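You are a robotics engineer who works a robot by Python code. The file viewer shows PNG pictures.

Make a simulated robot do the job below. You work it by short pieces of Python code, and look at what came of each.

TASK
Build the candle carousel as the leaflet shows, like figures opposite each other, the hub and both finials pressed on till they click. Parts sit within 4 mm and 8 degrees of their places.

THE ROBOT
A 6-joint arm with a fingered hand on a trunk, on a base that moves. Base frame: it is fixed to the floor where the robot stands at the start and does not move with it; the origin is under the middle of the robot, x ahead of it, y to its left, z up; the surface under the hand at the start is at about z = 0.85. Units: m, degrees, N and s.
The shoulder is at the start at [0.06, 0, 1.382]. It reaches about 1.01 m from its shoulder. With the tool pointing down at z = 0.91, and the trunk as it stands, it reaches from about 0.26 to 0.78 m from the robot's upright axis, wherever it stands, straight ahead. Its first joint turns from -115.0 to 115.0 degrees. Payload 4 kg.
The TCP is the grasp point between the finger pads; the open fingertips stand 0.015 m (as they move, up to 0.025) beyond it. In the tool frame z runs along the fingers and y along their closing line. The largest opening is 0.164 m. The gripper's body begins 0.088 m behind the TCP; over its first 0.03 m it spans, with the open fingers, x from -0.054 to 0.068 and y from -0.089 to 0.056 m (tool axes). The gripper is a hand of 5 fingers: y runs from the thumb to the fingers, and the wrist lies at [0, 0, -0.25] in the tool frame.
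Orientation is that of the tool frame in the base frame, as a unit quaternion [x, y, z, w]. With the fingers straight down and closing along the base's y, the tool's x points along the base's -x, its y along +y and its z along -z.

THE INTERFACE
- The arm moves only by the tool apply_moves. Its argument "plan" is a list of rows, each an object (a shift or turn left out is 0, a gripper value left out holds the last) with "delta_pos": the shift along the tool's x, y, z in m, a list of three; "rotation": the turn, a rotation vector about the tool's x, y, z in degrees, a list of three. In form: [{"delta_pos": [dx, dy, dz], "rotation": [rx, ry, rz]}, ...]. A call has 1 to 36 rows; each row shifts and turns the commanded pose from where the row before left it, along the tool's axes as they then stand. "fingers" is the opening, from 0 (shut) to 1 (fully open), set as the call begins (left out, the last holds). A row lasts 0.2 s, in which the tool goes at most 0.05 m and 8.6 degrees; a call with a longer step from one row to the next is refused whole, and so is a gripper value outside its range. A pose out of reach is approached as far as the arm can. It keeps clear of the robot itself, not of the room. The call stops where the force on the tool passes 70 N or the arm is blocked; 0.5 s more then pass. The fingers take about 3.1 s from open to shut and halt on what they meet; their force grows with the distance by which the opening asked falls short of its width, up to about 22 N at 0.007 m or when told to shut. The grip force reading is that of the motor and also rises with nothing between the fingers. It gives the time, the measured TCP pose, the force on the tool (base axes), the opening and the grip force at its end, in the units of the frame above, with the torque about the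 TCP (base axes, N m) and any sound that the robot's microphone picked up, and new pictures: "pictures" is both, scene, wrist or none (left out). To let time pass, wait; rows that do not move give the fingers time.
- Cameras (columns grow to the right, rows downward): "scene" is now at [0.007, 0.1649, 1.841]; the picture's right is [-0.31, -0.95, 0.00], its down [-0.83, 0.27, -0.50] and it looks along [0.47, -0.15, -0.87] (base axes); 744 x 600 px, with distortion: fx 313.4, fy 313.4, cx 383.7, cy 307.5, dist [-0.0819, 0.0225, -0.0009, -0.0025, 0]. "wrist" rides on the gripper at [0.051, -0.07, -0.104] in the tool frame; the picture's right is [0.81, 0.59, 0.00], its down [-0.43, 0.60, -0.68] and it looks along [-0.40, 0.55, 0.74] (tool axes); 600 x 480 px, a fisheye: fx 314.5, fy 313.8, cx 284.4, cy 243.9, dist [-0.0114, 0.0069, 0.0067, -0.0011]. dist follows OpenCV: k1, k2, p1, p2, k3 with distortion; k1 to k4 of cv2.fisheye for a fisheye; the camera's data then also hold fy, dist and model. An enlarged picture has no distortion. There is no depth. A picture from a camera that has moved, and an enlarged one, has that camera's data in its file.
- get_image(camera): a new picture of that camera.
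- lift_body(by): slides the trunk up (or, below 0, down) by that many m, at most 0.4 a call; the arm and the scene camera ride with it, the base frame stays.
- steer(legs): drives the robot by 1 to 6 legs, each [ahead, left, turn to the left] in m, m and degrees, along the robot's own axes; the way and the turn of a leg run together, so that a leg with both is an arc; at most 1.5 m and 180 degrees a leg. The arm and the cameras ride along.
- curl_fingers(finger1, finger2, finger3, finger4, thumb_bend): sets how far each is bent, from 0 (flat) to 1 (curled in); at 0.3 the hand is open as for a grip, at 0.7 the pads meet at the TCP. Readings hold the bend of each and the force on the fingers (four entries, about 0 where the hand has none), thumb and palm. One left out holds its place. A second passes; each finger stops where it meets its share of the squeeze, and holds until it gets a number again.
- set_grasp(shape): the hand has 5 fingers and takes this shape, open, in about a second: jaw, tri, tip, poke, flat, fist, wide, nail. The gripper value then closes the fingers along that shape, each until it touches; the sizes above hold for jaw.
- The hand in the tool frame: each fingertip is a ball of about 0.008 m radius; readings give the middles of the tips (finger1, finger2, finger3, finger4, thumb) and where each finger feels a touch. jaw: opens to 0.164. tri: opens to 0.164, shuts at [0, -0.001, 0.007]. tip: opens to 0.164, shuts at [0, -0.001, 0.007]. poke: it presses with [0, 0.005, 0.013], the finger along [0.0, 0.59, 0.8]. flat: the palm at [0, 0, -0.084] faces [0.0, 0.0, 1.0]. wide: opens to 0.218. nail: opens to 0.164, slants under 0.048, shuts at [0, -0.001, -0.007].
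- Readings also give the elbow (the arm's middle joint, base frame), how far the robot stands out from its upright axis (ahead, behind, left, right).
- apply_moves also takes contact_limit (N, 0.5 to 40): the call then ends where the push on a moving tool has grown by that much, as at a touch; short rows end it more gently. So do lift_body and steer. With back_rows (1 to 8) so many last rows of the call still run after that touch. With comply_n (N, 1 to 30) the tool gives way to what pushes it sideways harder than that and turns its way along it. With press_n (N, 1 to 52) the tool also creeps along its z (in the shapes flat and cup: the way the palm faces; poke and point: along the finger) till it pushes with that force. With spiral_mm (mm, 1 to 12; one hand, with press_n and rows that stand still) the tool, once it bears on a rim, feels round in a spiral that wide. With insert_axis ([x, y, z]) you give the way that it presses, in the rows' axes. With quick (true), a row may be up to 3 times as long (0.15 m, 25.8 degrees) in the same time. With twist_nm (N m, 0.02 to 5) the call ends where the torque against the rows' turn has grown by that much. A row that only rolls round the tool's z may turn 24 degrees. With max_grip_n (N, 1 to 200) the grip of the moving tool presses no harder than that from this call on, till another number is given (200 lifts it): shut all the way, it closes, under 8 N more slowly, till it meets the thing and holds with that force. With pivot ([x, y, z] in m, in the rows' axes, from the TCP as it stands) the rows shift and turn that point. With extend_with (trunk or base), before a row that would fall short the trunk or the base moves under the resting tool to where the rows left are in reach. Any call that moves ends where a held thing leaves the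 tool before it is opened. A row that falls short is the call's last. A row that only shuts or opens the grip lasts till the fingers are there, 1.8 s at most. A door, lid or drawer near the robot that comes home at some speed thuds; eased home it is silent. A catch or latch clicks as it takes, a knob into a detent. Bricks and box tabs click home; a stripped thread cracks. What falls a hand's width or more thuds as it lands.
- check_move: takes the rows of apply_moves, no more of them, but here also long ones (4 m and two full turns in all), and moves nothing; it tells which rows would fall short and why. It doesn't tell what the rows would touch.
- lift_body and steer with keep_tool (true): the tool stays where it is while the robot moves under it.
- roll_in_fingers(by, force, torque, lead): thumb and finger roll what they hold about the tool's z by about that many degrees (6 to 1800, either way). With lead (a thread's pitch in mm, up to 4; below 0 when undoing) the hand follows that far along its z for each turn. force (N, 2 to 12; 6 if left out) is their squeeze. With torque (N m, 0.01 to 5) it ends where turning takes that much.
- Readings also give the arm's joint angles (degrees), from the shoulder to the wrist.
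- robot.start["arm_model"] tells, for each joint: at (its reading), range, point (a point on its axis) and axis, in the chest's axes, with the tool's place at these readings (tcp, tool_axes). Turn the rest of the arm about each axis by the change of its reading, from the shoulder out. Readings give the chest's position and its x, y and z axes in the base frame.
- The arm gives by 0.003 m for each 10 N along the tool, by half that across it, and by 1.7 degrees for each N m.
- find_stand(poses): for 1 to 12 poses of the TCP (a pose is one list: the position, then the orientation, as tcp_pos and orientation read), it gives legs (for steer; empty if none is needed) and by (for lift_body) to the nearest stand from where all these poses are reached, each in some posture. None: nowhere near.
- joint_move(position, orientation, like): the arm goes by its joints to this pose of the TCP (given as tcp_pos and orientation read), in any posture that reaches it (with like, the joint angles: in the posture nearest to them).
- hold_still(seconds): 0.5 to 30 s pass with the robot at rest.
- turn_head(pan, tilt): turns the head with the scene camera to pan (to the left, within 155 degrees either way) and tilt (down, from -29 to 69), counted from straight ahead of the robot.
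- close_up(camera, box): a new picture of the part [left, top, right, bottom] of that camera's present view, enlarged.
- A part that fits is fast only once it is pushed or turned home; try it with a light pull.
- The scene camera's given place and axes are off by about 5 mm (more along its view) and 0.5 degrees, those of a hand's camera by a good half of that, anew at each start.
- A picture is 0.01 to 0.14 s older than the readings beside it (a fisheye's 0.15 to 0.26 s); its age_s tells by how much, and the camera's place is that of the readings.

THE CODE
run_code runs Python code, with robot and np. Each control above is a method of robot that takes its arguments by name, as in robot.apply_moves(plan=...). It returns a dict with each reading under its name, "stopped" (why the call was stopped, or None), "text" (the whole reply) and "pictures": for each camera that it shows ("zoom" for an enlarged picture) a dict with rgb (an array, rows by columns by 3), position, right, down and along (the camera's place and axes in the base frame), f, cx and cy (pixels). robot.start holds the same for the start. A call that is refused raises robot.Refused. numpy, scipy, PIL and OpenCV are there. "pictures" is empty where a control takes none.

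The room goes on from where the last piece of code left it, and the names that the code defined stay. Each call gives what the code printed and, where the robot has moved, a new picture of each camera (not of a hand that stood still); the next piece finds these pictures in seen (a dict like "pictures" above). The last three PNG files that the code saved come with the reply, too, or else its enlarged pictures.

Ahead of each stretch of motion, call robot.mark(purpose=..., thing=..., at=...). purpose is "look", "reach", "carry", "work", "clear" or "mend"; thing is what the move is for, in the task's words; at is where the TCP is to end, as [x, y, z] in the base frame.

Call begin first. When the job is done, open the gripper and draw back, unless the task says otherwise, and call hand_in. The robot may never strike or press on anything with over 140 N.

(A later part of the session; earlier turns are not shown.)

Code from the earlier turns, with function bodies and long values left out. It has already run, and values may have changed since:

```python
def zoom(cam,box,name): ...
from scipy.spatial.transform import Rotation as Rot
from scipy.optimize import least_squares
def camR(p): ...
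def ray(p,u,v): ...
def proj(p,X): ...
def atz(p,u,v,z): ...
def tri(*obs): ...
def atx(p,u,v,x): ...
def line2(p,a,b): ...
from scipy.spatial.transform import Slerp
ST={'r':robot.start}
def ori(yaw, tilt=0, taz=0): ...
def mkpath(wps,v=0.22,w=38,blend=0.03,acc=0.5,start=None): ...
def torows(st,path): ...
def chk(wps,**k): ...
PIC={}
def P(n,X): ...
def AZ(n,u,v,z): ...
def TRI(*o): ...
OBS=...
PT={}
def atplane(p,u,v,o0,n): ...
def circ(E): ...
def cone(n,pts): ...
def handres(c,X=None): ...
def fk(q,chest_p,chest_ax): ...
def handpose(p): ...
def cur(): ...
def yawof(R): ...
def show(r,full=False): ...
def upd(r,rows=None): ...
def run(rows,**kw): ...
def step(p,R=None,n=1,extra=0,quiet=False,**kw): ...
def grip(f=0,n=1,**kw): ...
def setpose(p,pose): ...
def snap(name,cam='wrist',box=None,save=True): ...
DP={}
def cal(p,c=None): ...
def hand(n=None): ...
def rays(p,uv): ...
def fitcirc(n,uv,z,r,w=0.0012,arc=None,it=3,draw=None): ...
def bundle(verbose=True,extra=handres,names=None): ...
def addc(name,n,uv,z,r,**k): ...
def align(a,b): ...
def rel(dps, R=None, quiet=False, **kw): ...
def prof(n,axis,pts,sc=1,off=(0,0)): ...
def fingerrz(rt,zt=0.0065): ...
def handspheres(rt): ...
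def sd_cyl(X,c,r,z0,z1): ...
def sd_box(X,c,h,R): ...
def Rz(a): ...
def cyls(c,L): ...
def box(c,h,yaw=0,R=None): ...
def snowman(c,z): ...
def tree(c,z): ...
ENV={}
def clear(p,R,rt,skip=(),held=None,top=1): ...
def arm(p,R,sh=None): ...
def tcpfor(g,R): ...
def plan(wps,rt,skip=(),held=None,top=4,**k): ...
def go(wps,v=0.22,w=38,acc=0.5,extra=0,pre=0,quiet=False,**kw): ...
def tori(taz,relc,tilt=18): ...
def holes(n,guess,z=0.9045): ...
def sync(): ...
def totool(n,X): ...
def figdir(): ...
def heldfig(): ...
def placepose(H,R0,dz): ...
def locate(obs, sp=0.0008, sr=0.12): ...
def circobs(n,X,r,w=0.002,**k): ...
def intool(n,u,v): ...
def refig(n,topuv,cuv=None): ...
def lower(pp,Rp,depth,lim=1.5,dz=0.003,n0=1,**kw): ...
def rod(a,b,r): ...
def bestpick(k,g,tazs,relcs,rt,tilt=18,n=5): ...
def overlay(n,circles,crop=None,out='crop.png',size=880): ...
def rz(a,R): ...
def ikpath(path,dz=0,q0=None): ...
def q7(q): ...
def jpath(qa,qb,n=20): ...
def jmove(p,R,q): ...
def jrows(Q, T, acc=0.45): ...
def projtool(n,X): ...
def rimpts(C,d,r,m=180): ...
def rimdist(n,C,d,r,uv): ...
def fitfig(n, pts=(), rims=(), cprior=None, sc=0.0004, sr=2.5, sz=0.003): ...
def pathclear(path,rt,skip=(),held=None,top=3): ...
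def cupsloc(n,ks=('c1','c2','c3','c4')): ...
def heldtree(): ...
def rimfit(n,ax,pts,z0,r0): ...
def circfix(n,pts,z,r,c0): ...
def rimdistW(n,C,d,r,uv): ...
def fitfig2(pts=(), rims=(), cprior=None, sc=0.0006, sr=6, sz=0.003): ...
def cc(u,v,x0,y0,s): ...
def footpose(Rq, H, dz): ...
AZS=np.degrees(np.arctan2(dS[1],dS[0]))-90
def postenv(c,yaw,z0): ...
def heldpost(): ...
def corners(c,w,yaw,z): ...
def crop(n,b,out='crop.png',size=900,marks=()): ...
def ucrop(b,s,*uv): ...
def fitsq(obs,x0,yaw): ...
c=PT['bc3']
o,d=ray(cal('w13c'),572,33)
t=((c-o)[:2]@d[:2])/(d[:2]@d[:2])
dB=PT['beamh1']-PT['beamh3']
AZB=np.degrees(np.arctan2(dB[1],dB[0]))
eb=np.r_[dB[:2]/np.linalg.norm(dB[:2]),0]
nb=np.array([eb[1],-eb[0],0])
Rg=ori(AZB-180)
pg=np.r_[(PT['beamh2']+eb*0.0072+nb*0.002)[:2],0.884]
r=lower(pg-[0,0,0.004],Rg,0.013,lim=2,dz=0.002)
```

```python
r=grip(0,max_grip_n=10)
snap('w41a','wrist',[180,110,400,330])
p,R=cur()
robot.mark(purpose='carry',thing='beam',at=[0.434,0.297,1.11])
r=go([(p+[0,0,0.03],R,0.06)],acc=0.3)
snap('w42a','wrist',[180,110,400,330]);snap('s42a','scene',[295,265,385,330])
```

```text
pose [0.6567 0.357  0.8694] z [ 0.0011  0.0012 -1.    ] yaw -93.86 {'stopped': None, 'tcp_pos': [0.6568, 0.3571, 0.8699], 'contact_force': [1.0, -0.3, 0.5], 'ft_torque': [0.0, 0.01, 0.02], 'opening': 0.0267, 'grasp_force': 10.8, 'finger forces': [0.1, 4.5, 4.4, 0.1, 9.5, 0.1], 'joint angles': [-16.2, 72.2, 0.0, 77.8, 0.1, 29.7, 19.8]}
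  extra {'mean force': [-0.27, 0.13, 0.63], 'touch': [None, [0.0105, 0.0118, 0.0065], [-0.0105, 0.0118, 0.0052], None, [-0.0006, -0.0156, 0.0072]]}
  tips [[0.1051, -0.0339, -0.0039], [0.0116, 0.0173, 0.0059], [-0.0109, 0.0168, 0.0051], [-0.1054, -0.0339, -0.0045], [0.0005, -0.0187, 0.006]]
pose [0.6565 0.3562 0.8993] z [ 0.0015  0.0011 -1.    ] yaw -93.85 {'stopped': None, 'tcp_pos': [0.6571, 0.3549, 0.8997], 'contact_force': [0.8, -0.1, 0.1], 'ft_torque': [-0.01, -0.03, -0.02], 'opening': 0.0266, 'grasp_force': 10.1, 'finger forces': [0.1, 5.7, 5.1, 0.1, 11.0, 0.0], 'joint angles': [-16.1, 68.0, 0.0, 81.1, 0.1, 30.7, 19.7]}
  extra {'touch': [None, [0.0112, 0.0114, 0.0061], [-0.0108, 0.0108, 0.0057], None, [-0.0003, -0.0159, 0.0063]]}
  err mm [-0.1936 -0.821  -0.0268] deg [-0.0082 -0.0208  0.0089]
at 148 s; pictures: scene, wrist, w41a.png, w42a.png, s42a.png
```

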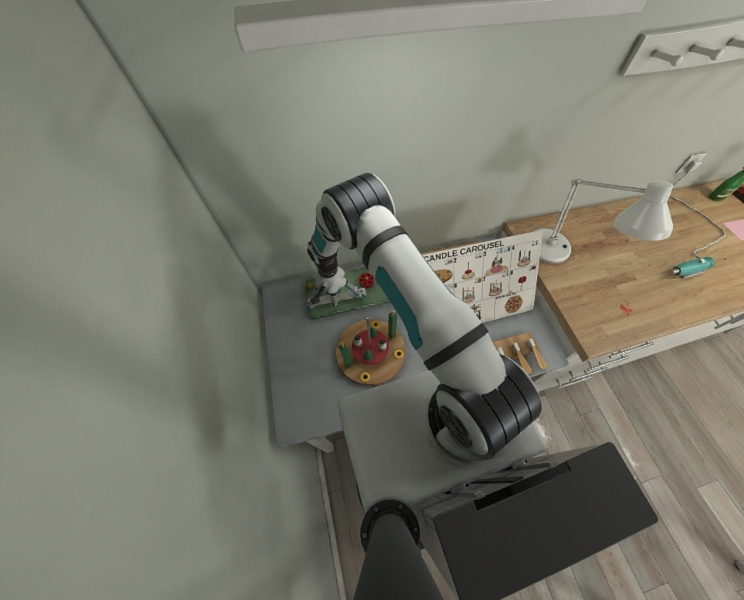

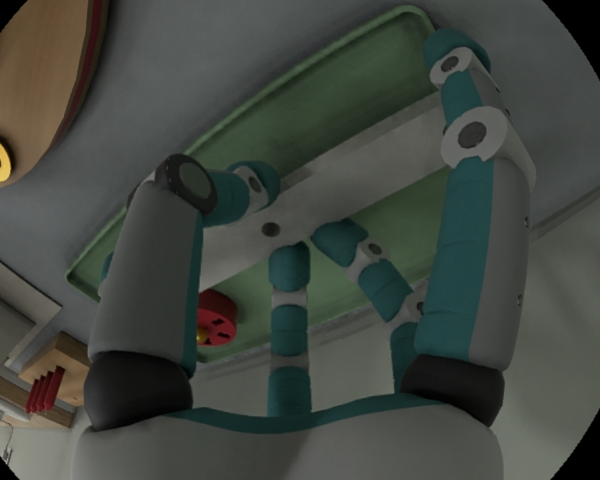

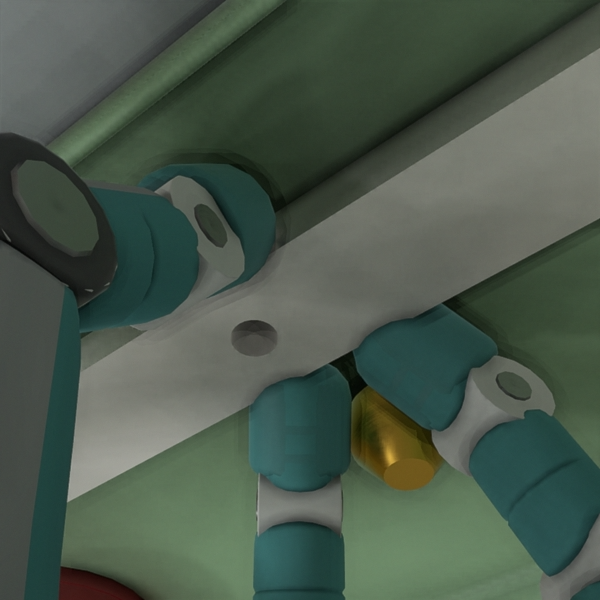

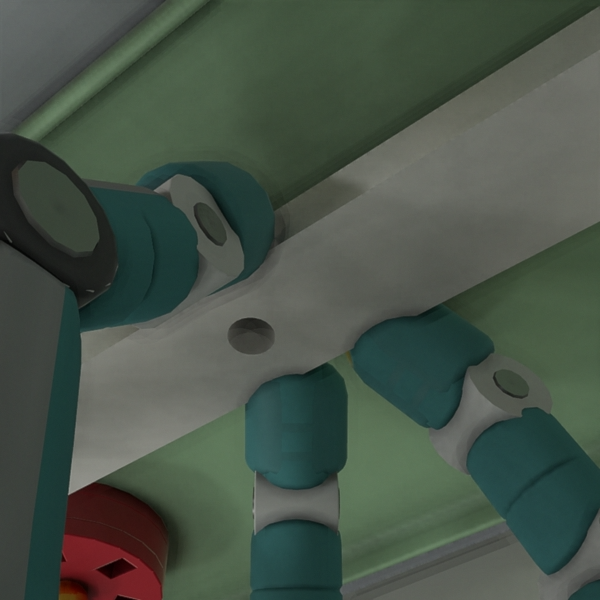

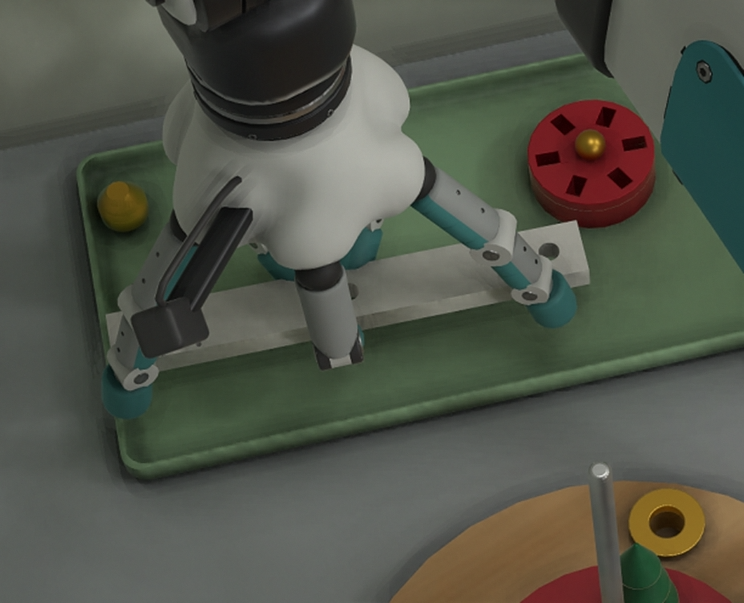

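```python
ENV.pop('beam')
p,R=cur();Rp=ori(AZS-90);pp=np.array([0.485,0.305,1.135])
wp=[(p+[-0.01,-0.003,0.06],R,0.14),([0.58,0.33,1.11],ori(-80),0.2),(pp,Rp,0.14)]
held=np.array([[x,-0.002,0.009,0.014,9] for x in np.arange(-0.105,0.09,0.015)])
st,path=mkpath(wp,acc=0.45);c=pathclear([st]+path,[0.112,0.02,0.02,0.112,0.02],held=held,top=6);assert min(c.values())>6
r=go(wp,acc=0.45)
snap('w43a','wrist',[180,110,400,330]);snap('w43b','wrist',[100,0,500,300]);snap('s43a','scene',[322,285,420,390])
```

```text
clearance [(11.1, 'trayrim3', 9, 0), (17.2, 'fin2', 1, 0), (22.2, 'table', 9, 0), (27.4, 'trayrim2', 4, 0), (28.2, 'hub', 9, 0), (33.8, 'shaft', 4, 13)]
pose [0.4852 0.3065 1.1352] z [-0.0049 -0.0043 -1.    ] yaw -72.13 {'stopped': None, 'tcp_pos': [0.4854, 0.3067, 1.1349], 'contact_force': [0.1, 1.0, -0.3], 'ft_torque': [0.0, 0.0, 0.01], 'opening': 0.0257, 'grasp_force': 10.2, 'finger forces': [0.0, 5.5, 5.3, 0.1, 10.8, 0.0], 'joint angles': [-16.1, 19.2, 0.0, 127.4, -0.2, 33.6, -1.8]}
  extra {'touch': [None, [0.013, 0.011, 0.0058], [-0.0118, 0.0112, 0.0061], None, [0.0003, -0.0153, 0.0065]]}
  err mm [0.1618 1.5326 0.1663] deg [-0.2469  0.2817 -0.0361]
at 151 s; pictures: scene, wrist, w43a.png, w43b.png, s43a.png
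```

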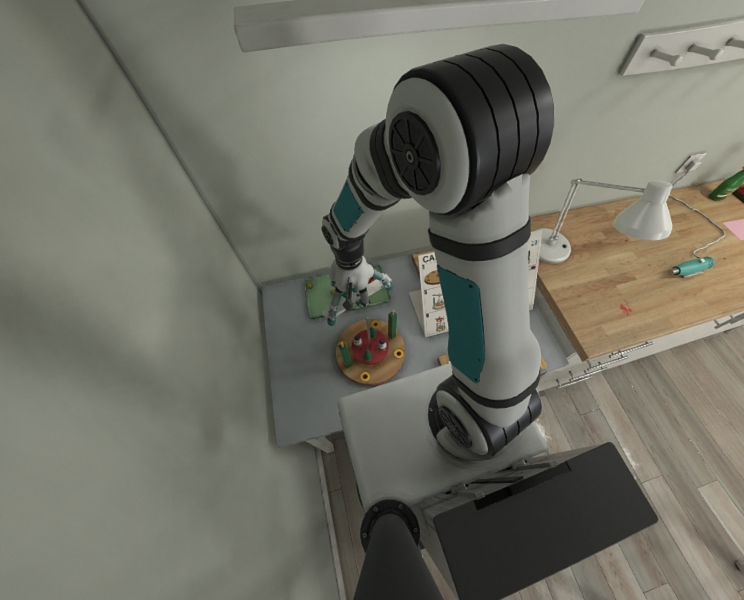

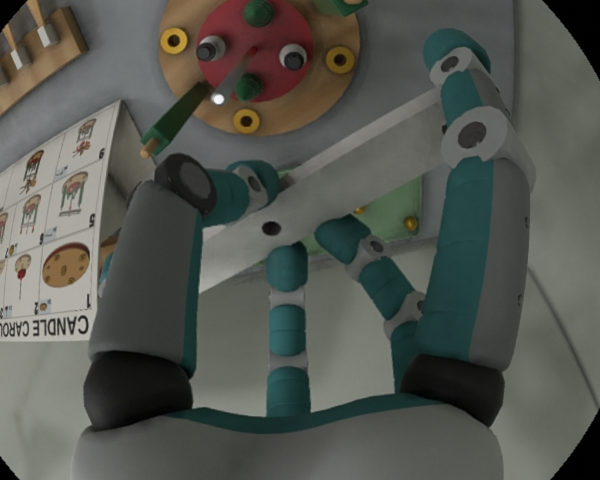

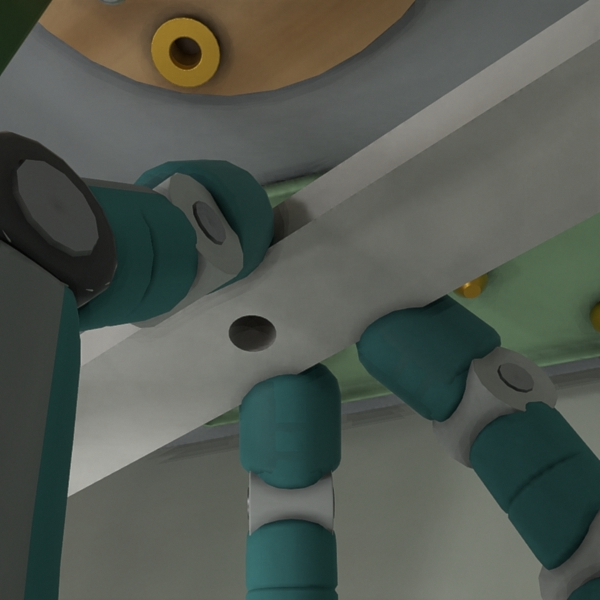

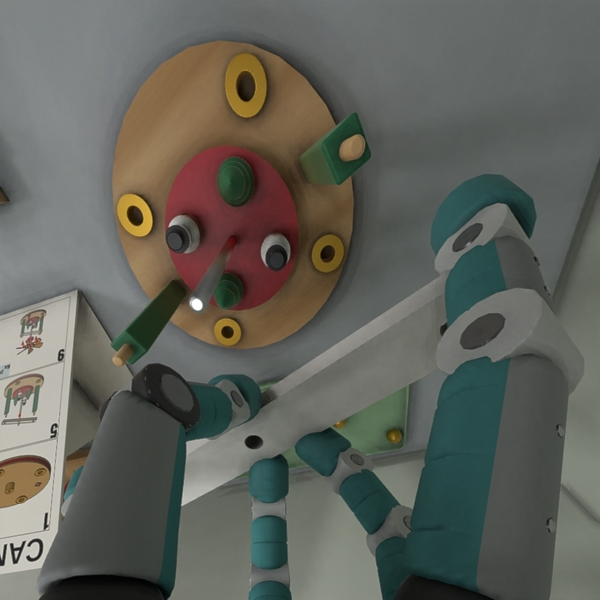

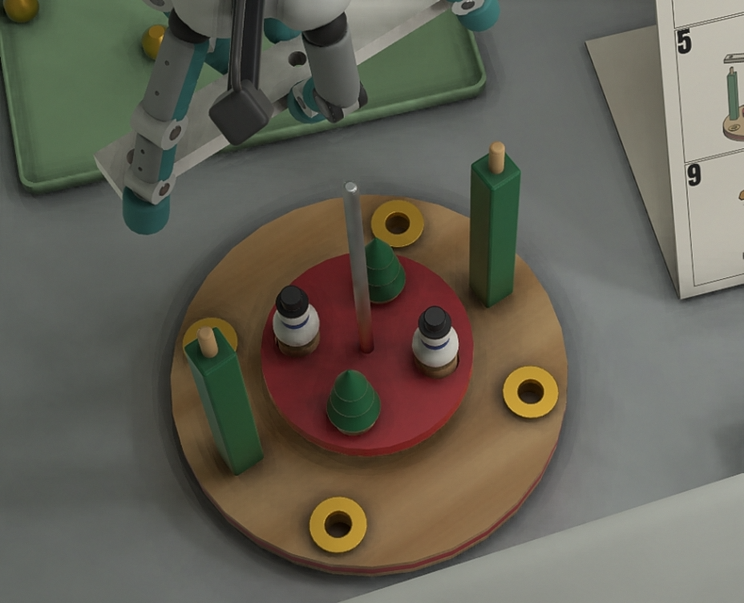

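```python
snap('w43c','wrist',[130,70,260,170]);snap('w43d','wrist',[300,0,390,90]);snap('s43b','scene',[325,268,395,322])
```

```text
at 151 s; pictures: w43c.png, w43d.png, s43b.png
```

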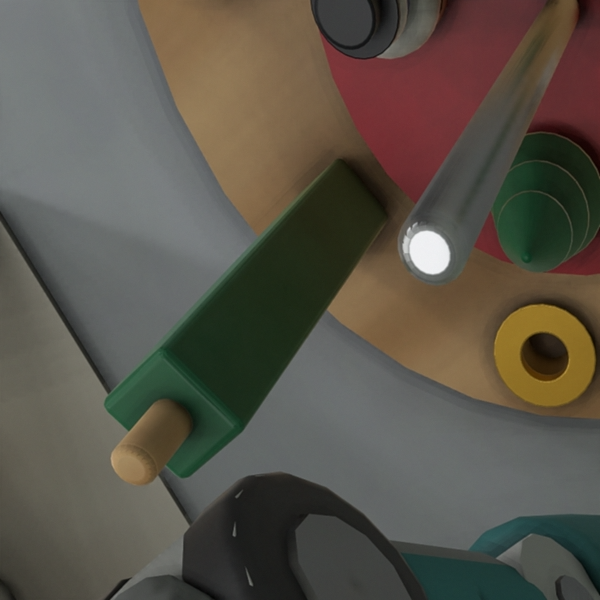

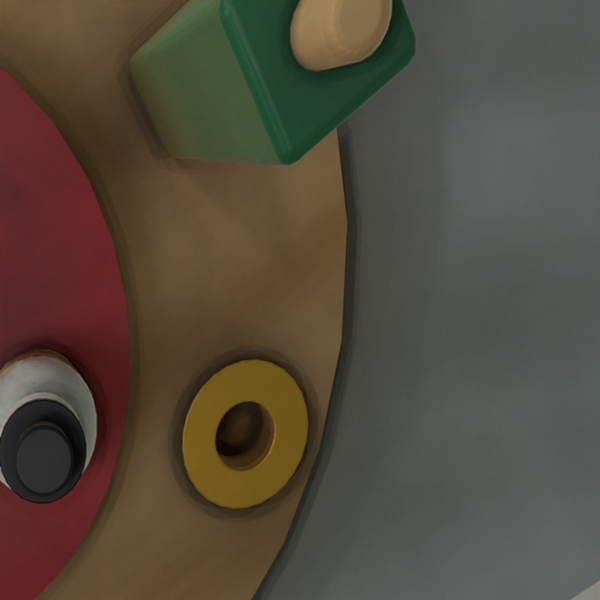

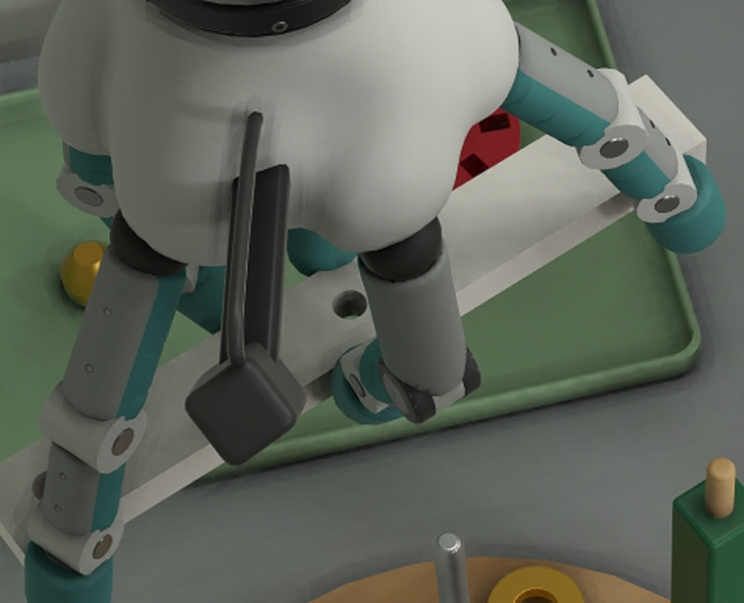

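```python
snap('w43e','wrist',[280,70,460,250]);snap('s43c','scene',[335,303,405,359]);snap('w43f','wrist',[190,190,310,310])
```

```text
at 151 s; pictures: w43e.png, s43c.png, w43f.png
```

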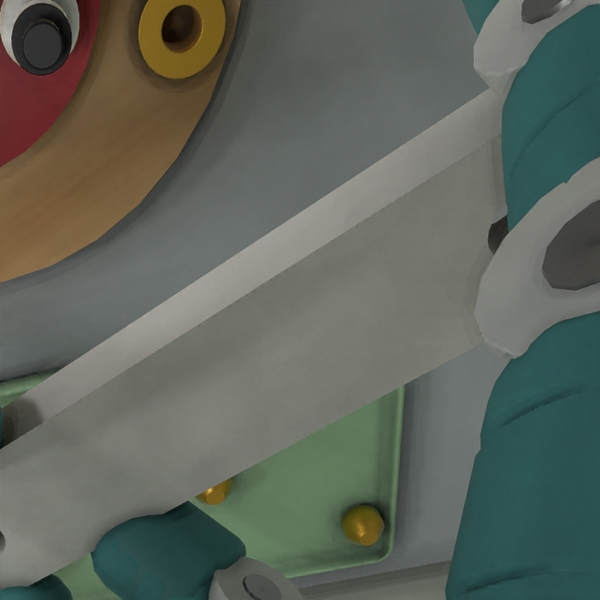

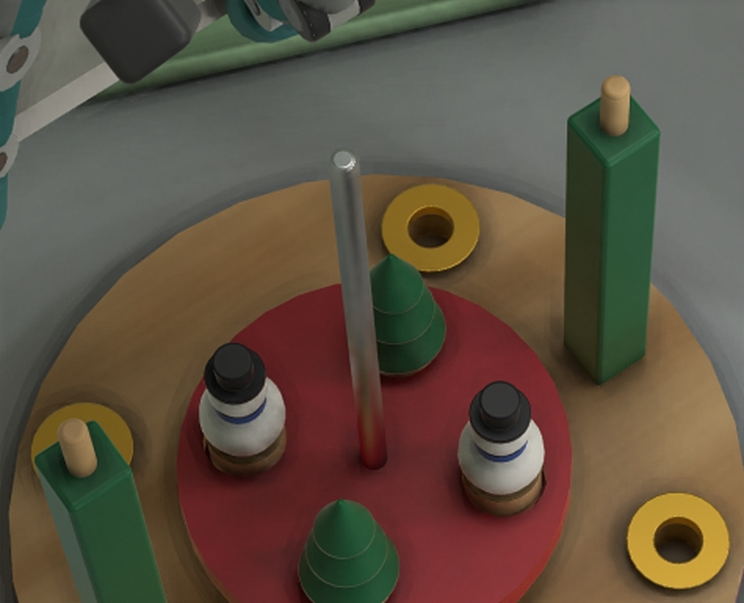

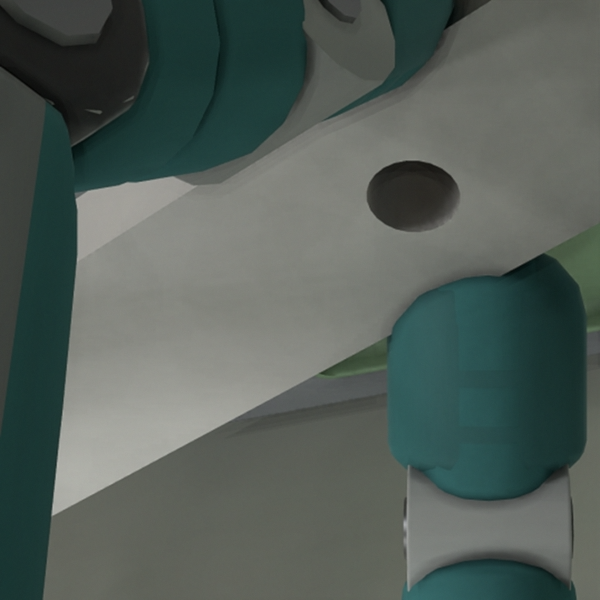

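```python
locate([circobs('w43c',PT['c1'],.0074,w=0.0015),circobs('w43d',PT['c2'],.0074,w=0.0015),circobs('w43b',PT['c4'],.0074,w=0.0015),circobs('w43b',PT['c3'],.0074,w=0.0015)])
locate([circobs('s43c',PT['c1'],.0074,w=0.0012),circobs('s43c',PT['c4'],.0074,w=0.0012),circobs('s43a',PT['c3'],.0074,w=0.0012)],sr=0.05)
print('shaft',TRI(('w43c',430,252),('s43c',344,160)));print('peg1',TRI(('w43c',131,467),('s43c',616,84)));print('peg2',TRI(('w43d',347,6),('s43c',73,428)),TRI(('w43b',356,146),('s43c',73,428)))
for z in(1.0425,):print(AZ('w43c',131,467,z),AZ('s43c',616,84,z),AZ('w43b',356,146,z),AZ('s43c',73,428,z))
def fitrigid(T0,pts=(),lines=(),prior=(0.002,2.0),extra0=None):
    # T0: (pos,Rot) in the tool frame; pts: (pic,X,uv); lines: (pic,A,B,uv)
    hp,hR=hand()
    def un(x):return T0[0]+x[:3],Rot.from_rotvec(x[3:6])*T0[1]
    PR=[(ray(cal(n),*uv),np.array(X,float),0.00012 if PIC[n]['cam']=='wrist' else 0.0004) for n,X,uv in pts]
    LR=[(ray(cal(n),*uv),np.array(A,float),np.array(B,float),0.00012 if PIC[n]['cam']=='wrist' else 0.0004) for n,A,B,uv in lines]
    def f(x):
        t,Q=un(x);W=lambda X:hp+hR.apply(t+Q.apply(X));out=[]
        for (o,d),X,s in PR:w=W(X)-o;out+=list((w-d*(w@d))/s)
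        for (o,d),A,B,s in LR:
            a=W(A);nn=np.cross(d,W(B)-a);out.append((a-o)@nn/np.linalg.norm(nn)/s)
        return np.r_[out,x[:3]/prior[0],x[3:6]/np.radians(prior[1])]
    s=least_squares(f,np.zeros(6),x_scale=[.001]*3+[.02]*3,loss='soft_l1',f_scale=2);t,Q=un(s.x)
    sd=np.sqrt(np.diag(np.linalg.inv(s.jac.T@s.jac)))
    print('rigid t mm',np.round(t*1000,2),'rot',np.round(np.degrees(Q.as_rotvec()),2),'sd',np.round(sd[:3]*1000,2),np.round(np.degrees(sd[3:]),2),'\n res',np.round(s.fun,1));return t,Q
def edge(y,z):return ([-0.1,y,z],[0.1,y,z])
for th in(0.010,0.012):
  FT,NT,NB=edge(.013,0),edge(-.013,0),edge(-.013,th)
  BM=fitrigid((np.array([-0.008,-0.002,0.004]),Rot.identity()),
   [('w43f',[0,0,0],(413,196)),('s43b',[0,0,0],(349,304)),('s43b',[-.103,.013,0],(646,75)),('s43b',[-.103,-.013,0],(706,141)),('s43a',[.103,.013,0],(94,158))],
   [('w43f',*FT,u) for u in[(52,516),(300,385),(600,222)]]+[('w43f',*NT,u) for u in[(80,260),(195,187),(490,0)]]+[('w43e',*FT,u) for u in[(232,476),(480,344)]]+[('w43e',*NT,u) for u in[(45,423),(500,134)]]+[('w43e',*NB,u) for u in[(55,372),(488,88)]]
   +[('s43b',*NT,u) for u in[(458,292),(620,192)]]+[('s43b',*NB,u) for u in[(460,316),(634,210),(125,525)]]+[('s43b',*FT,u) for u in[(452,189),(550,135),(170,360),(0,463)]],prior=(0.003,5))
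```

```text
w43c [544.  356.5] [0.5129 0.2472 0.8762] 7.53 0.94
   w43d [244.2 436.2] [0.4728 0.3742 0.8754] 7.48 0.97
   w43b [134.6 215.4] [0.3858 0.2067 0.8765] 7.33 0.42
   w43b [245.3  86.1] [0.3455 0.3334 0.8765] 7.41 0.76
locate ('wrist', 69) [ 1.63 -0.3  -0.64] [-0.02 -0.14  0.11] res mm [0.17 0.06 0.17 0.02]
   s43c [430.5 227. ] [0.5155 0.2471 0.8762] 7.44 0.94
   s43c [677.9 539.8] [0.3889 0.2064 0.8765] 7.62 0.93
   s43a [337.8 524. ] [0.3483 0.3329 0.8765] 7.53 0.83
locate ('scene', 69) [-0.03 -0.03 -0.1 ] [-0.  0.  0.] res mm [0.01 0.04 0.06]
shaft (array([0.4335, 0.2889, 1.0925]), [0.0004, 0.0004])
peg1 (array([0.4598, 0.2059, 1.0417]), [0.0003, 0.0003])
peg2 (array([0.4047, 0.3723, 1.0457]), [0.0001, 0.0001]) (array([0.4052, 0.3729, 1.0453]), [0.0004, 0.0004])
[0.4593 0.2066 1.0425] [0.4596 0.2059 1.0425] [0.4054 0.3739 1.0425] [0.4063 0.3725 1.0425]
rigid t mm [-4.8  -5.96 -1.82] rot [ 4.36  0.08 -0.34] sd [0.37 0.39 0.64] [0.52 0.34 0.24] 
 res [ 0.7 -0.9  0.8  0.5  5.1 -0.2  1.1  1.1  0.5  3.3  0.3  2.1  3.4  8.1  2.4 -0.6 -2.  -0.3 -1.7 -1.1 -0.1 -0.1 -1.  -2.6  0.5 -0.5  0.6  3.5  3.   3.3  3.8
  4.9  0.1  2.8  1.   1.5  1.1 -1.3 -1.9  0.9  0.  -0.1]
rigid t mm [-6.95 -3.28  2.43] rot [ 1.18  0.18 -0.37] sd [0.35 0.37 0.61] [0.51 0.33 0.21] 
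 res [ 0.3 -0.5  0.4  1.3  3.1  0.6  2.3  0.4  1.5  3.1  0.2  2.   5.6  4.5  3.6 -0.9 -2.2 -0.3 -1.6 -1.   0.2  0.1 -0.7 -2.4  0.9 -1.5 -0.3  3.2  2.7  1.8  2.2
  3.5  1.4  4.   2.4  2.9  0.4 -0.4 -0.5  0.2  0.  -0.1]
at 151 s; pictures: none, as the robot has not moved
```

```python
key=('wrist',ST['id'])
cupo=[circobs('w43c',PT['c1'],.0074,w=0.0012),circobs('w43d',PT['c2'],.0074,w=0.0012),circobs('w43b',PT['c3'],.0074,w=0.0012)]
tips={'shaft':[('w43c',430,252),('s43c',344,160)],'peg1':[('w43c',131,467),('s43c',616,84)],'peg2':[('w43b',356,146),('s43c',73,428)]}
bp=[('w43f',[0,0,0],(413,196)),('s43b',[0,0,0],(349,304)),('s43b',[-.103,.013,0],(646,75)),('s43b',[-.103,-.013,0],(706,141))]
bl=[('w43f',(.013,0),u) for u in[(52,516),(300,385),(600,222)]]+[('w43f',(-.013,0),u) for u in[(80,260),(195,187),(490,0)]]+[('w43e',(.013,0),u) for u in[(232,476),(480,344)]]+[('w43e',(-.013,0),u) for u in[(45,423),(500,134)]]+[('w43e',(-.013,1),u) for u in[(55,372),(488,88)]]+[('s43b',(-.013,0),u) for u in[(458,292),(620,192)]]+[('s43b',(-.013,1),u) for u in[(460,316),(634,210),(125,525)]]+[('s43b',(.013,0),u) for u in[(452,189),(550,135),(170,360),(0,463)]]
def f(x):
    DP[key]=x[:6];hp,hR=hand();t=x[6:9];Q=Rot.from_rotvec(x[9:12]);th=x[12];X=x[13:].reshape(3,3);out=[]
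    W=lambda Y:hp+hR.apply(t+Q.apply(Y));sg=lambda n:0.00015 if n[0]=='w' else 0.0003
    def pr(n,Y,uv,s):o,d=ray(cal(n),*uv);w=Y-o;return list((w-d*(w@d))/s)
    for n,Y,u,v in cupo:out+=pr(n,Y,(u,v),0.0003)
    for i,k in enumerate(tips):
        for n,u,v in tips[k]:out+=pr(n,X[i],(u,v),0.0003)
    for n,Y,uv in bp:out+=pr(n,W(np.array(Y)),uv,sg(n))
    for n,(y,z),uv in bl:
        o,d=ray(cal(n),*uv);a=W(np.array([-.1,y,z*th]));nn=np.cross(d,W(np.array([.1,y,z*th]))-a);out.append((a-o)@nn/np.linalg.norm(nn)/sg(n))
    return np.r_[out,x[:3]/0.0009,x[3:6]/np.radians(0.15),(t-[-0.008,-0.002,0.004])/[.002,.0006,.0015],x[9:12]/np.radians(3),(th-.0115)/.001,(X[:,2]-[1.0945,1.0425,1.0425])/0.001]
s=least_squares(f,np.r_[DP[key],-.008,-.002,.004,0,0,0,.012,.4335,.2889,1.094,.4595,.206,1.0425,.4055,.373,1.0425],x_scale=.001,loss='soft_l1',f_scale=2);x=s.x;DP[key]=x[:6]
print(np.round(x[:3]*1000,2),np.round(np.degrees(x[3:6]),2),'beam',np.round(x[6:9]*1000,2),np.round(np.degrees(x[9:12]),2),'th',x[12]);print(x[13:].reshape(3,3));print(np.round(s.fun,1))
BM=(x[6:9].copy(),Rot.from_rotvec(x[9:12]));TH=x[12];SHT,PG1,PG2=x[13:].reshape(3,3).copy()
print('peg line',np.linalg.norm(PG2-PG1),(PG1+PG2)/2,np.degrees(np.arctan2(*(PG2-PG1)[[1,0]]))-90)
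```

```text
w43c [544.  356.5] [0.5155 0.247  0.8762] 7.53 0.93
   w43d [244.2 436.2] [0.4751 0.3739 0.8754] 7.48 0.97
   w43b [245.3  86.1] [0.3482 0.3329 0.8765] 7.39 0.79
[ 0.72 -1.79 -1.41] [ 0.2  -0.29  0.08] beam [-7.54 -2.32  3.81] [ 0.17  1.1  -1.03] th 0.01209950518893109
[[0.4323 0.289  1.0948]
 [0.459  0.2062 1.0425]
 [0.4052 0.3726 1.0441]]
[ 0.4  0.3  0.1  0.3  0.6  0.1 -0.6  0.2  0.1  0.7 -0.7  0.3 -0.7  0.7 -0.4  1.5 -0.7  0.9 -1.5  0.7 -0.9  0.8 -0.3 -0.1 -0.8  0.3 -0.3  0.4  0.6  0.2 -0.5
 -0.  -0.3  0.5 -0.   0.3  1.  -0.6  0.8 -0.6 -1.5  0.2 -0.1  0.1  0.4  0.6  0.1 -1.7 -0.3  0.3 -0.3  0.5 -0.1 -0.8 -0.   1.3 -1.2  2.3  0.   0.7  0.8 -2.
 -1.6  1.3 -1.9  0.5  0.2 -0.5 -0.1  0.1  0.4 -0.3  0.6  0.3  0.   1.6]
peg line 0.17488577507686462 [0.4321 0.2894 1.0433] 17.916240504954445
at 151 s; pictures: none, as the robot has not moved
```

```python
sync()
def beampose(c,zb,yaw):
    Rb=ori(yaw-90);Rh=Rb*BM[1].inv();return np.r_[c[:2],zb+TH]-Rh.apply(BM[0]),Rh
pp,Rp=beampose(SHT,SHT[2]+0.006,17.92);print(pp)
robot.mark(purpose='carry',thing='beam',at=(pp-[0,0,0.08]).tolist())
r=go([(pp+[0.004,0.001,0.008],Rp,0.08),(pp,Rp,0.04)],acc=0.3)
snap('w44a','wrist',[180,110,400,330]);snap('s44a','scene',[335,292,405,348]);snap('w44b','wrist',[100,0,500,300],save=False)
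locate([circobs('w44b',PT['c4'],.0074,w=0.0015),circobs('w44b',PT['c3'],.0074,w=0.0015)])
hp,hR=hand();print('hole',hp+hR.apply(BM[0]),SHT)
```

```text
[0.4323 0.2969 1.1166]
pose [0.4318 0.2968 1.1174] z [ 0.0096 -0.019  -0.9998] yaw -73.21 {'stopped': None, 'tcp_pos': [0.4321, 0.2969, 1.1185], 'contact_force': [-0.3, 0.0, -0.6], 'ft_torque': [0.0, -0.02, -0.01], 'opening': 0.0262, 'grasp_force': 10.0, 'finger forces': [0.0, 6.0, 5.5, 0.0, 11.4, 0.0], 'joint angles': [-17.8, 15.5, 0.0, 137.4, -2.5, 26.9, 3.0]}
  extra {'touch': [None, [0.0131, 0.011, 0.006], [-0.0125, 0.0101, 0.0058], None, [-0.0002, -0.0148, 0.0071]]}
  err mm [-0.4914 -0.0882  0.8629] deg [-0.0918 -0.0605 -0.0989]
   w44b [171.5 275.9] [0.3875 0.2073 0.8765] 7.31 0.5
   w44b [279.2 166.1] [0.3473 0.3333 0.8765] 7.3 0.62
locate ('wrist', 71) [ 0.5  -0.21  0.74] [-0.06 -0.08  0.06] res mm [0.14 0.1 ]
hole [0.4325 0.2887 1.1146] [0.4323 0.289  1.0948]
at 152 s; pictures: scene, wrist, w44a.png, s44a.png
```

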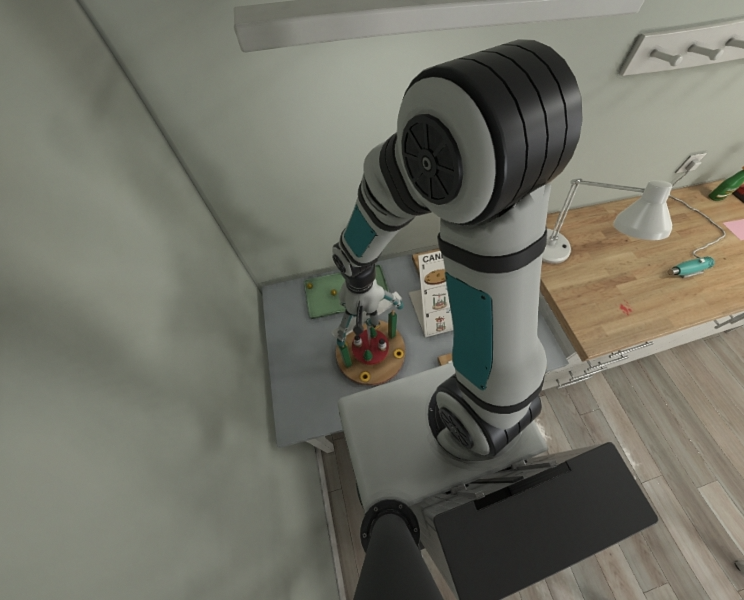

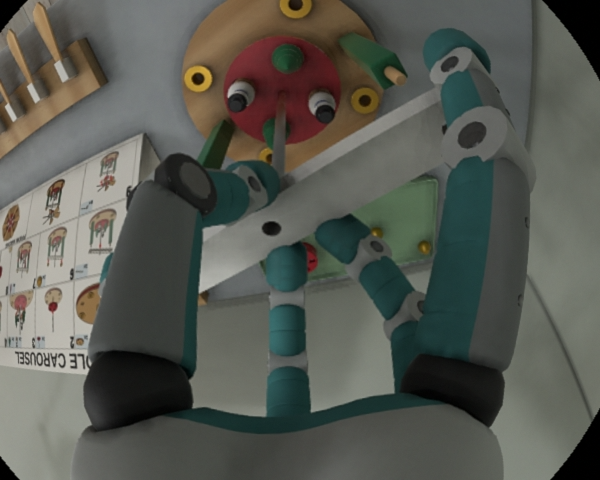

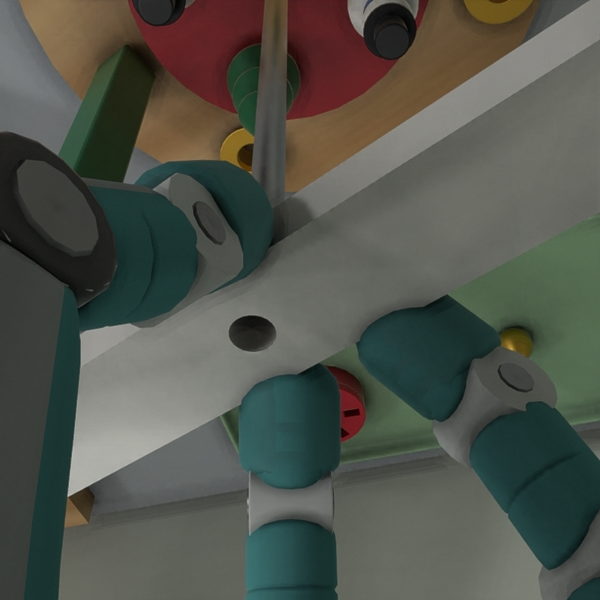

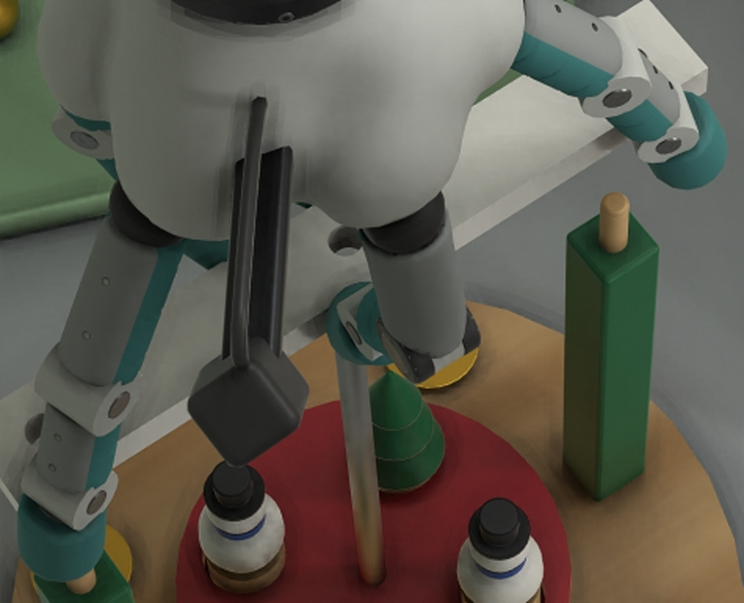

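```python
import inspect
print(cur())
```

```text
(array([0.4318, 0.2968, 1.1174]), Rotation.from_matrix(array([[-0.2887,  0.9574,  0.0096],
                            [ 0.9572,  0.2888, -0.019 ],
                            [-0.021 ,  0.0037, -0.9998]])))
at 152 s; pictures: none, as the robot has not moved
```

```python
print(hand()[0],cur()[0]); print(DP.get(('wrist',ST['id'])))
snap('w','wrist');snap('s','scene',box=[310,270,430,400])
print(list(PIC.keys())[-20:])
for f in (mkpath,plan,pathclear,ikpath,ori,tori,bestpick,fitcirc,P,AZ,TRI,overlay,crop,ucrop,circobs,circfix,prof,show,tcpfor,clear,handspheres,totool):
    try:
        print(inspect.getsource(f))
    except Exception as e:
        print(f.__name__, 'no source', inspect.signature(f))
```

```text
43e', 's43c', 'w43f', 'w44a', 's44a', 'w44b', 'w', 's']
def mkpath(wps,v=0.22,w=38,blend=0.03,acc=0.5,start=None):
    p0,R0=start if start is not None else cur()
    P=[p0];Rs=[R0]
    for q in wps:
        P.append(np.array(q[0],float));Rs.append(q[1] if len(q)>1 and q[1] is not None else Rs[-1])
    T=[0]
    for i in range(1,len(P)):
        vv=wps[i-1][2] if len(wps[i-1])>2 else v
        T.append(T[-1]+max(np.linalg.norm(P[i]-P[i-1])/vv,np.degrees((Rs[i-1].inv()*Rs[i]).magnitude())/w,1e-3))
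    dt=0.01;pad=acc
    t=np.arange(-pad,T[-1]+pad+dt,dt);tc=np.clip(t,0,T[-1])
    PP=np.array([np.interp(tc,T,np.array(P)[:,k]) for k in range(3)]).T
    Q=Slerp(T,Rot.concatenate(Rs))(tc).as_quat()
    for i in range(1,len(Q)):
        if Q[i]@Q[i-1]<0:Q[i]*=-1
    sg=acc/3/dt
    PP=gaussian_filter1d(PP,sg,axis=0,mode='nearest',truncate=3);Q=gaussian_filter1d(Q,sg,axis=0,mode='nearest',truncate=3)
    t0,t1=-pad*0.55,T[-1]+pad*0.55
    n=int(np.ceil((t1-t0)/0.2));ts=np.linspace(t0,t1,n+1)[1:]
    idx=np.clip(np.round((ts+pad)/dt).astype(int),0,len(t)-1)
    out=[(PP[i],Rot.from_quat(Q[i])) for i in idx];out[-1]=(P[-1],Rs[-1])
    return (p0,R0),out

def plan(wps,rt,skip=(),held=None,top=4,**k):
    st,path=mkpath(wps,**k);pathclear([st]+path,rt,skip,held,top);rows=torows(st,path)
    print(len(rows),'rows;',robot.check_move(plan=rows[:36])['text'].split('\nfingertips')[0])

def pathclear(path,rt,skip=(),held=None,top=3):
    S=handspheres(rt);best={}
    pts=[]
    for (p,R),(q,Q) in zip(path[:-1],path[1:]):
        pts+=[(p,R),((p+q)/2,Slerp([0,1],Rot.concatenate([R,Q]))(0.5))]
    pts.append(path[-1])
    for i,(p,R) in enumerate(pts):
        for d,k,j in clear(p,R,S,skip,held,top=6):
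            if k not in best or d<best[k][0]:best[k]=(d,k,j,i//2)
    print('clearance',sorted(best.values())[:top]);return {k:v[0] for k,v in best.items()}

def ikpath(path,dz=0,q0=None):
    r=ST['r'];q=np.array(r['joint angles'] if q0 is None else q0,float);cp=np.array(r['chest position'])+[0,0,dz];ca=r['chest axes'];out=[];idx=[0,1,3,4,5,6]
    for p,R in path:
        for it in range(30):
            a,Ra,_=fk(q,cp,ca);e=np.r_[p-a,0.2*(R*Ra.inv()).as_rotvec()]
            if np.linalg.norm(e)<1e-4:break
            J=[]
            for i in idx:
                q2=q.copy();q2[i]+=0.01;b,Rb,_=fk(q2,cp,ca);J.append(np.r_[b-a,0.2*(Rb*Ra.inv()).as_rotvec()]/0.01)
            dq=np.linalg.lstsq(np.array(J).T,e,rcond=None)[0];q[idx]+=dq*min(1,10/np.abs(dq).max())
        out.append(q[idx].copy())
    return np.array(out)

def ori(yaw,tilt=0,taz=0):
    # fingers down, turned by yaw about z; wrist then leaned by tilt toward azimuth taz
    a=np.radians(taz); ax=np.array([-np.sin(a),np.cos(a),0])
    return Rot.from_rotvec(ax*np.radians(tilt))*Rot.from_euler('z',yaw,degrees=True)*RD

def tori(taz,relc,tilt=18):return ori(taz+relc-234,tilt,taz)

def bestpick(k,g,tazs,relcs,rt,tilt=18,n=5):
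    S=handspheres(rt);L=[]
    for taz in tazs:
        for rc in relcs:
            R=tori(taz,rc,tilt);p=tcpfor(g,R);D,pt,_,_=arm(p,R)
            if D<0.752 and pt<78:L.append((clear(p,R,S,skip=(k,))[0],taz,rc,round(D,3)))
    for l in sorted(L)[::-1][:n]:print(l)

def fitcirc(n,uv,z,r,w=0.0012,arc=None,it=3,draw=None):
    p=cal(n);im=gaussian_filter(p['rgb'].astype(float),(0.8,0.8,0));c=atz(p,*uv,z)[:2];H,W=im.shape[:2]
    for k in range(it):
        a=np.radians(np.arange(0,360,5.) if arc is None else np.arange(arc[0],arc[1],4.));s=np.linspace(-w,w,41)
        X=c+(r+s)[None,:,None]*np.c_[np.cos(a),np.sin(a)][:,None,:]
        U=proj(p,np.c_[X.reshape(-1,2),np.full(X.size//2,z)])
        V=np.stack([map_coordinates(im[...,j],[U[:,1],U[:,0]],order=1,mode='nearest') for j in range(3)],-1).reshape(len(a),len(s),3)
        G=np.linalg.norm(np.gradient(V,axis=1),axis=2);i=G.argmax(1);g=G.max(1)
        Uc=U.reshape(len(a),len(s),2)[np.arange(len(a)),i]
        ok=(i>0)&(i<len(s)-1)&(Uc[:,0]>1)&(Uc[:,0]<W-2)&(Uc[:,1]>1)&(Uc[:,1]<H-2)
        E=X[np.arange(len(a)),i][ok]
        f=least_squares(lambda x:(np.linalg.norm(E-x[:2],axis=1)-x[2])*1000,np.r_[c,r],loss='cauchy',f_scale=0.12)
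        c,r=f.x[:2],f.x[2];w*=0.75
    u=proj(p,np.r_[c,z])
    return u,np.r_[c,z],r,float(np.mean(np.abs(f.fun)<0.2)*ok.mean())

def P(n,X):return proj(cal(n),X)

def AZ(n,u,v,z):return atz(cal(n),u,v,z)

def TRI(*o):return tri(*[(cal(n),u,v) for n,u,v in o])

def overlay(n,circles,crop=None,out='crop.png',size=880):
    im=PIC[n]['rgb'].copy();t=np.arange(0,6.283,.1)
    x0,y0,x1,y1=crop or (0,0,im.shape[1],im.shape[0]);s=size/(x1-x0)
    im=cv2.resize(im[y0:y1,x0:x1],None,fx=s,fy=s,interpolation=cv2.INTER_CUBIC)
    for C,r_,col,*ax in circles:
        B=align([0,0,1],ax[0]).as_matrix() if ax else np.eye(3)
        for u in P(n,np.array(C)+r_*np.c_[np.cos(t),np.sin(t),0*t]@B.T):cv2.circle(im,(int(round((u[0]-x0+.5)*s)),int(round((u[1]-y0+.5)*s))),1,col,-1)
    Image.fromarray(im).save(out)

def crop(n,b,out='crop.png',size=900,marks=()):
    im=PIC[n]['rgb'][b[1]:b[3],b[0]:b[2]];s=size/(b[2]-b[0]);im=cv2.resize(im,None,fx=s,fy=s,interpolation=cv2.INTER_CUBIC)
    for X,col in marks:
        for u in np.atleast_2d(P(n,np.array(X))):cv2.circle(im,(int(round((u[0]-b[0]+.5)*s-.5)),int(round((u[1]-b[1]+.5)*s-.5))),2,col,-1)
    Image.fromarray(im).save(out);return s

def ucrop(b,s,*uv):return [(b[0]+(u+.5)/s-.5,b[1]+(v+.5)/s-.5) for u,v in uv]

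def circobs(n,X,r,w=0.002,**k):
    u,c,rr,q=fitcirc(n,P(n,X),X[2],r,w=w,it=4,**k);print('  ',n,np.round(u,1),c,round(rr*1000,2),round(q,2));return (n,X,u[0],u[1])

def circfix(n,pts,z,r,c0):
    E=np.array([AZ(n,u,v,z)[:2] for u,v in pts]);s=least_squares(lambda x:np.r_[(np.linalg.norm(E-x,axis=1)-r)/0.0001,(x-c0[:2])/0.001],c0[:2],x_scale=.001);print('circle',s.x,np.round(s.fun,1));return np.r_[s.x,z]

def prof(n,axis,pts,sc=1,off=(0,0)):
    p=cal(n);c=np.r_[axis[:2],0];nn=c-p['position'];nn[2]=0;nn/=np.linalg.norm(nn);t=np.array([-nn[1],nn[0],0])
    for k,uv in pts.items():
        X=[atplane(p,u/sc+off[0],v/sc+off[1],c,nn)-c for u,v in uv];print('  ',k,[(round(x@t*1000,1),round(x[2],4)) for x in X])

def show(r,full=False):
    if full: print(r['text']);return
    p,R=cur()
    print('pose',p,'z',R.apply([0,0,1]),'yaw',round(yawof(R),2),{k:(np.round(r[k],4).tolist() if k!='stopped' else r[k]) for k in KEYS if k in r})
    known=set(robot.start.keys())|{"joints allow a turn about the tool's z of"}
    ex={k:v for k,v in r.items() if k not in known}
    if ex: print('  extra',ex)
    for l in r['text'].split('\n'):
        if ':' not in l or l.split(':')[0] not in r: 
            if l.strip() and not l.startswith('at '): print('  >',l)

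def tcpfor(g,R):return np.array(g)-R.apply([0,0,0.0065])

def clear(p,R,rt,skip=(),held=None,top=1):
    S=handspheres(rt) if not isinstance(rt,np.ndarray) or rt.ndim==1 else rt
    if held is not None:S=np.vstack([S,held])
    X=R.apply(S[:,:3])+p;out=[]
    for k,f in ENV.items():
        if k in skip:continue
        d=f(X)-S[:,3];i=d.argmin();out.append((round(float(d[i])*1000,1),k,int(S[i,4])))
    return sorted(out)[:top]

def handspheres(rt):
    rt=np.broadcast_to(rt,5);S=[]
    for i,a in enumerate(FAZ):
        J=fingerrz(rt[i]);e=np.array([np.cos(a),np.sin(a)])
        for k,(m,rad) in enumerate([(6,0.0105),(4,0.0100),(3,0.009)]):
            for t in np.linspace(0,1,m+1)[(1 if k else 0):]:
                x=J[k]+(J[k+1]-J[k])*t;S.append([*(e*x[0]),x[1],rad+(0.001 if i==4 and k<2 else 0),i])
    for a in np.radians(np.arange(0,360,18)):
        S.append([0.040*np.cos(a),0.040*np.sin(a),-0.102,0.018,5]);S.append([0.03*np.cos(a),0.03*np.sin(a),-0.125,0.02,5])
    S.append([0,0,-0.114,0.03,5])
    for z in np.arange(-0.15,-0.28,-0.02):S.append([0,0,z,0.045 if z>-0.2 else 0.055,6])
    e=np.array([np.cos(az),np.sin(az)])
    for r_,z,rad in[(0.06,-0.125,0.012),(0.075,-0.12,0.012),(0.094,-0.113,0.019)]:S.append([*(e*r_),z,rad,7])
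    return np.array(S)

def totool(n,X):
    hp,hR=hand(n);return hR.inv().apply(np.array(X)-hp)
at 152 s; pictures: w.png, s.png
```

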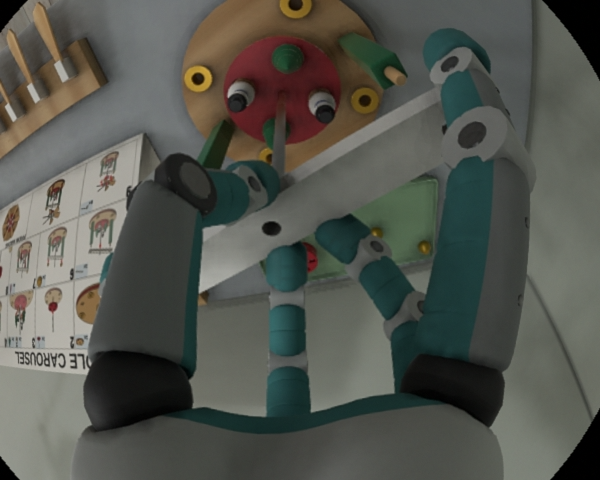

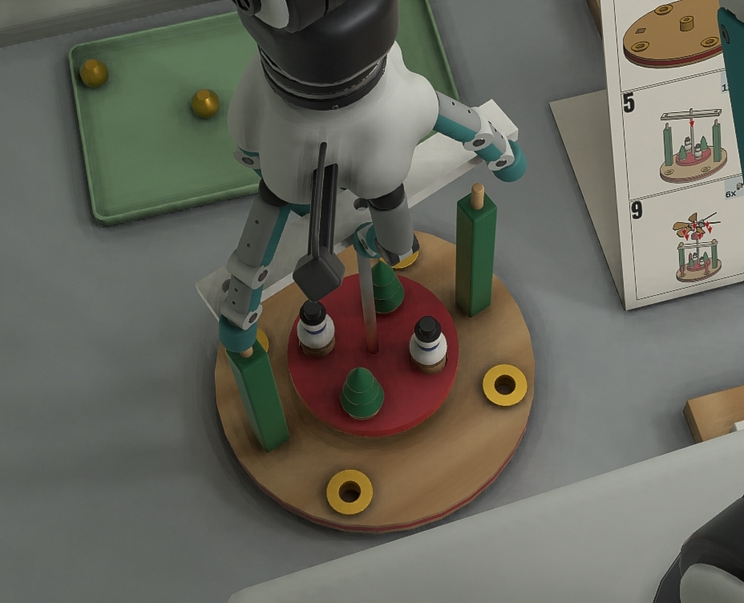

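```python
sync()
p,R=cur()
bc=p+R.apply(BM[0]);Rb=R*BM[1]
print('beam top centre',bc,'beam axes',np.round(Rb.as_matrix(),4))
pt,Rt=beampose((0.4323,0.2890),1.049,17.92)
print(pt,np.degrees((Rt*R.inv()).as_rotvec()))
S=handspheres(np.array([0.11,0.024,0.024,0.11,0.022]))
print(clear(*beampose((0.4321,0.2894),1.020,17.92),S,top=5))
```

```text
beam top centre [0.4325 0.2887 1.1146] beam axes [[-0.307   0.9517  0.0024]
 [ 0.9517  0.307  -0.0026]
 [-0.0033  0.0015 -1.    ]]
[0.4323 0.297  1.0648] [0.1516 0.1389 0.0388]
[(7.7, 'shaft', 4), (15.9, 'post2', 0), (18.9, 'post1', 3), (60.1, 'figB', 2), (60.1, 'figD', 4)]
at 152 s; pictures: none, as the robot has not moved
```

```python
robot.mark(purpose='carry',thing='beam',at=[float(x) for x in beampose((0.4321,0.2894),1.020,17.92)[0]])
p0,R0=cur()
zs=[0.004,0.008,0.011,0.014,0.018,0.023,0.028,0.033,0.038,0.043,0.048,0.0526]
sl=Slerp([0,1],Rot.concatenate([R0,Rt]))
path=[]
for z in zs:
    t=min(1,z/0.02)
    path.append((np.r_[p0[:2]+(pt[:2]-p0[:2])*t*0.0,p0[2]-z],sl(t)))
r=run(torows((p0,R0),path),contact_limit=2.5);show(r)
print(cur()[0]-p0)
snap('w45','wrist');snap('s45','scene',box=[320,290,420,390])
```

```text
pose [0.4321 0.297  1.0657] z [ 0.0082 -0.0202 -0.9998] yaw -73.14 {'stopped': None, 'tcp_pos': [0.4321, 0.297, 1.0664], 'contact_force': [1.4, 1.0, 0.1], 'ft_torque': [-0.03, 0.02, 0.01], 'opening': 0.0263, 'grasp_force': 10.5, 'finger forces': [0.0, 5.4, 5.7, 0.0, 11.0, 0.0], 'joint angles': [-17.8, 24.6, 0.0, 136.3, -3.6, 18.9, 4.2]}
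  extra {'touch': [None, [0.0131, 0.0119, 0.0066], [-0.0129, 0.0114, 0.0061], None, [0.0002, -0.0152, 0.0055]]}
[-0.0003  0.0003 -0.0526]
at 155 s; pictures: scene, wrist, w45.png, s45.png
```

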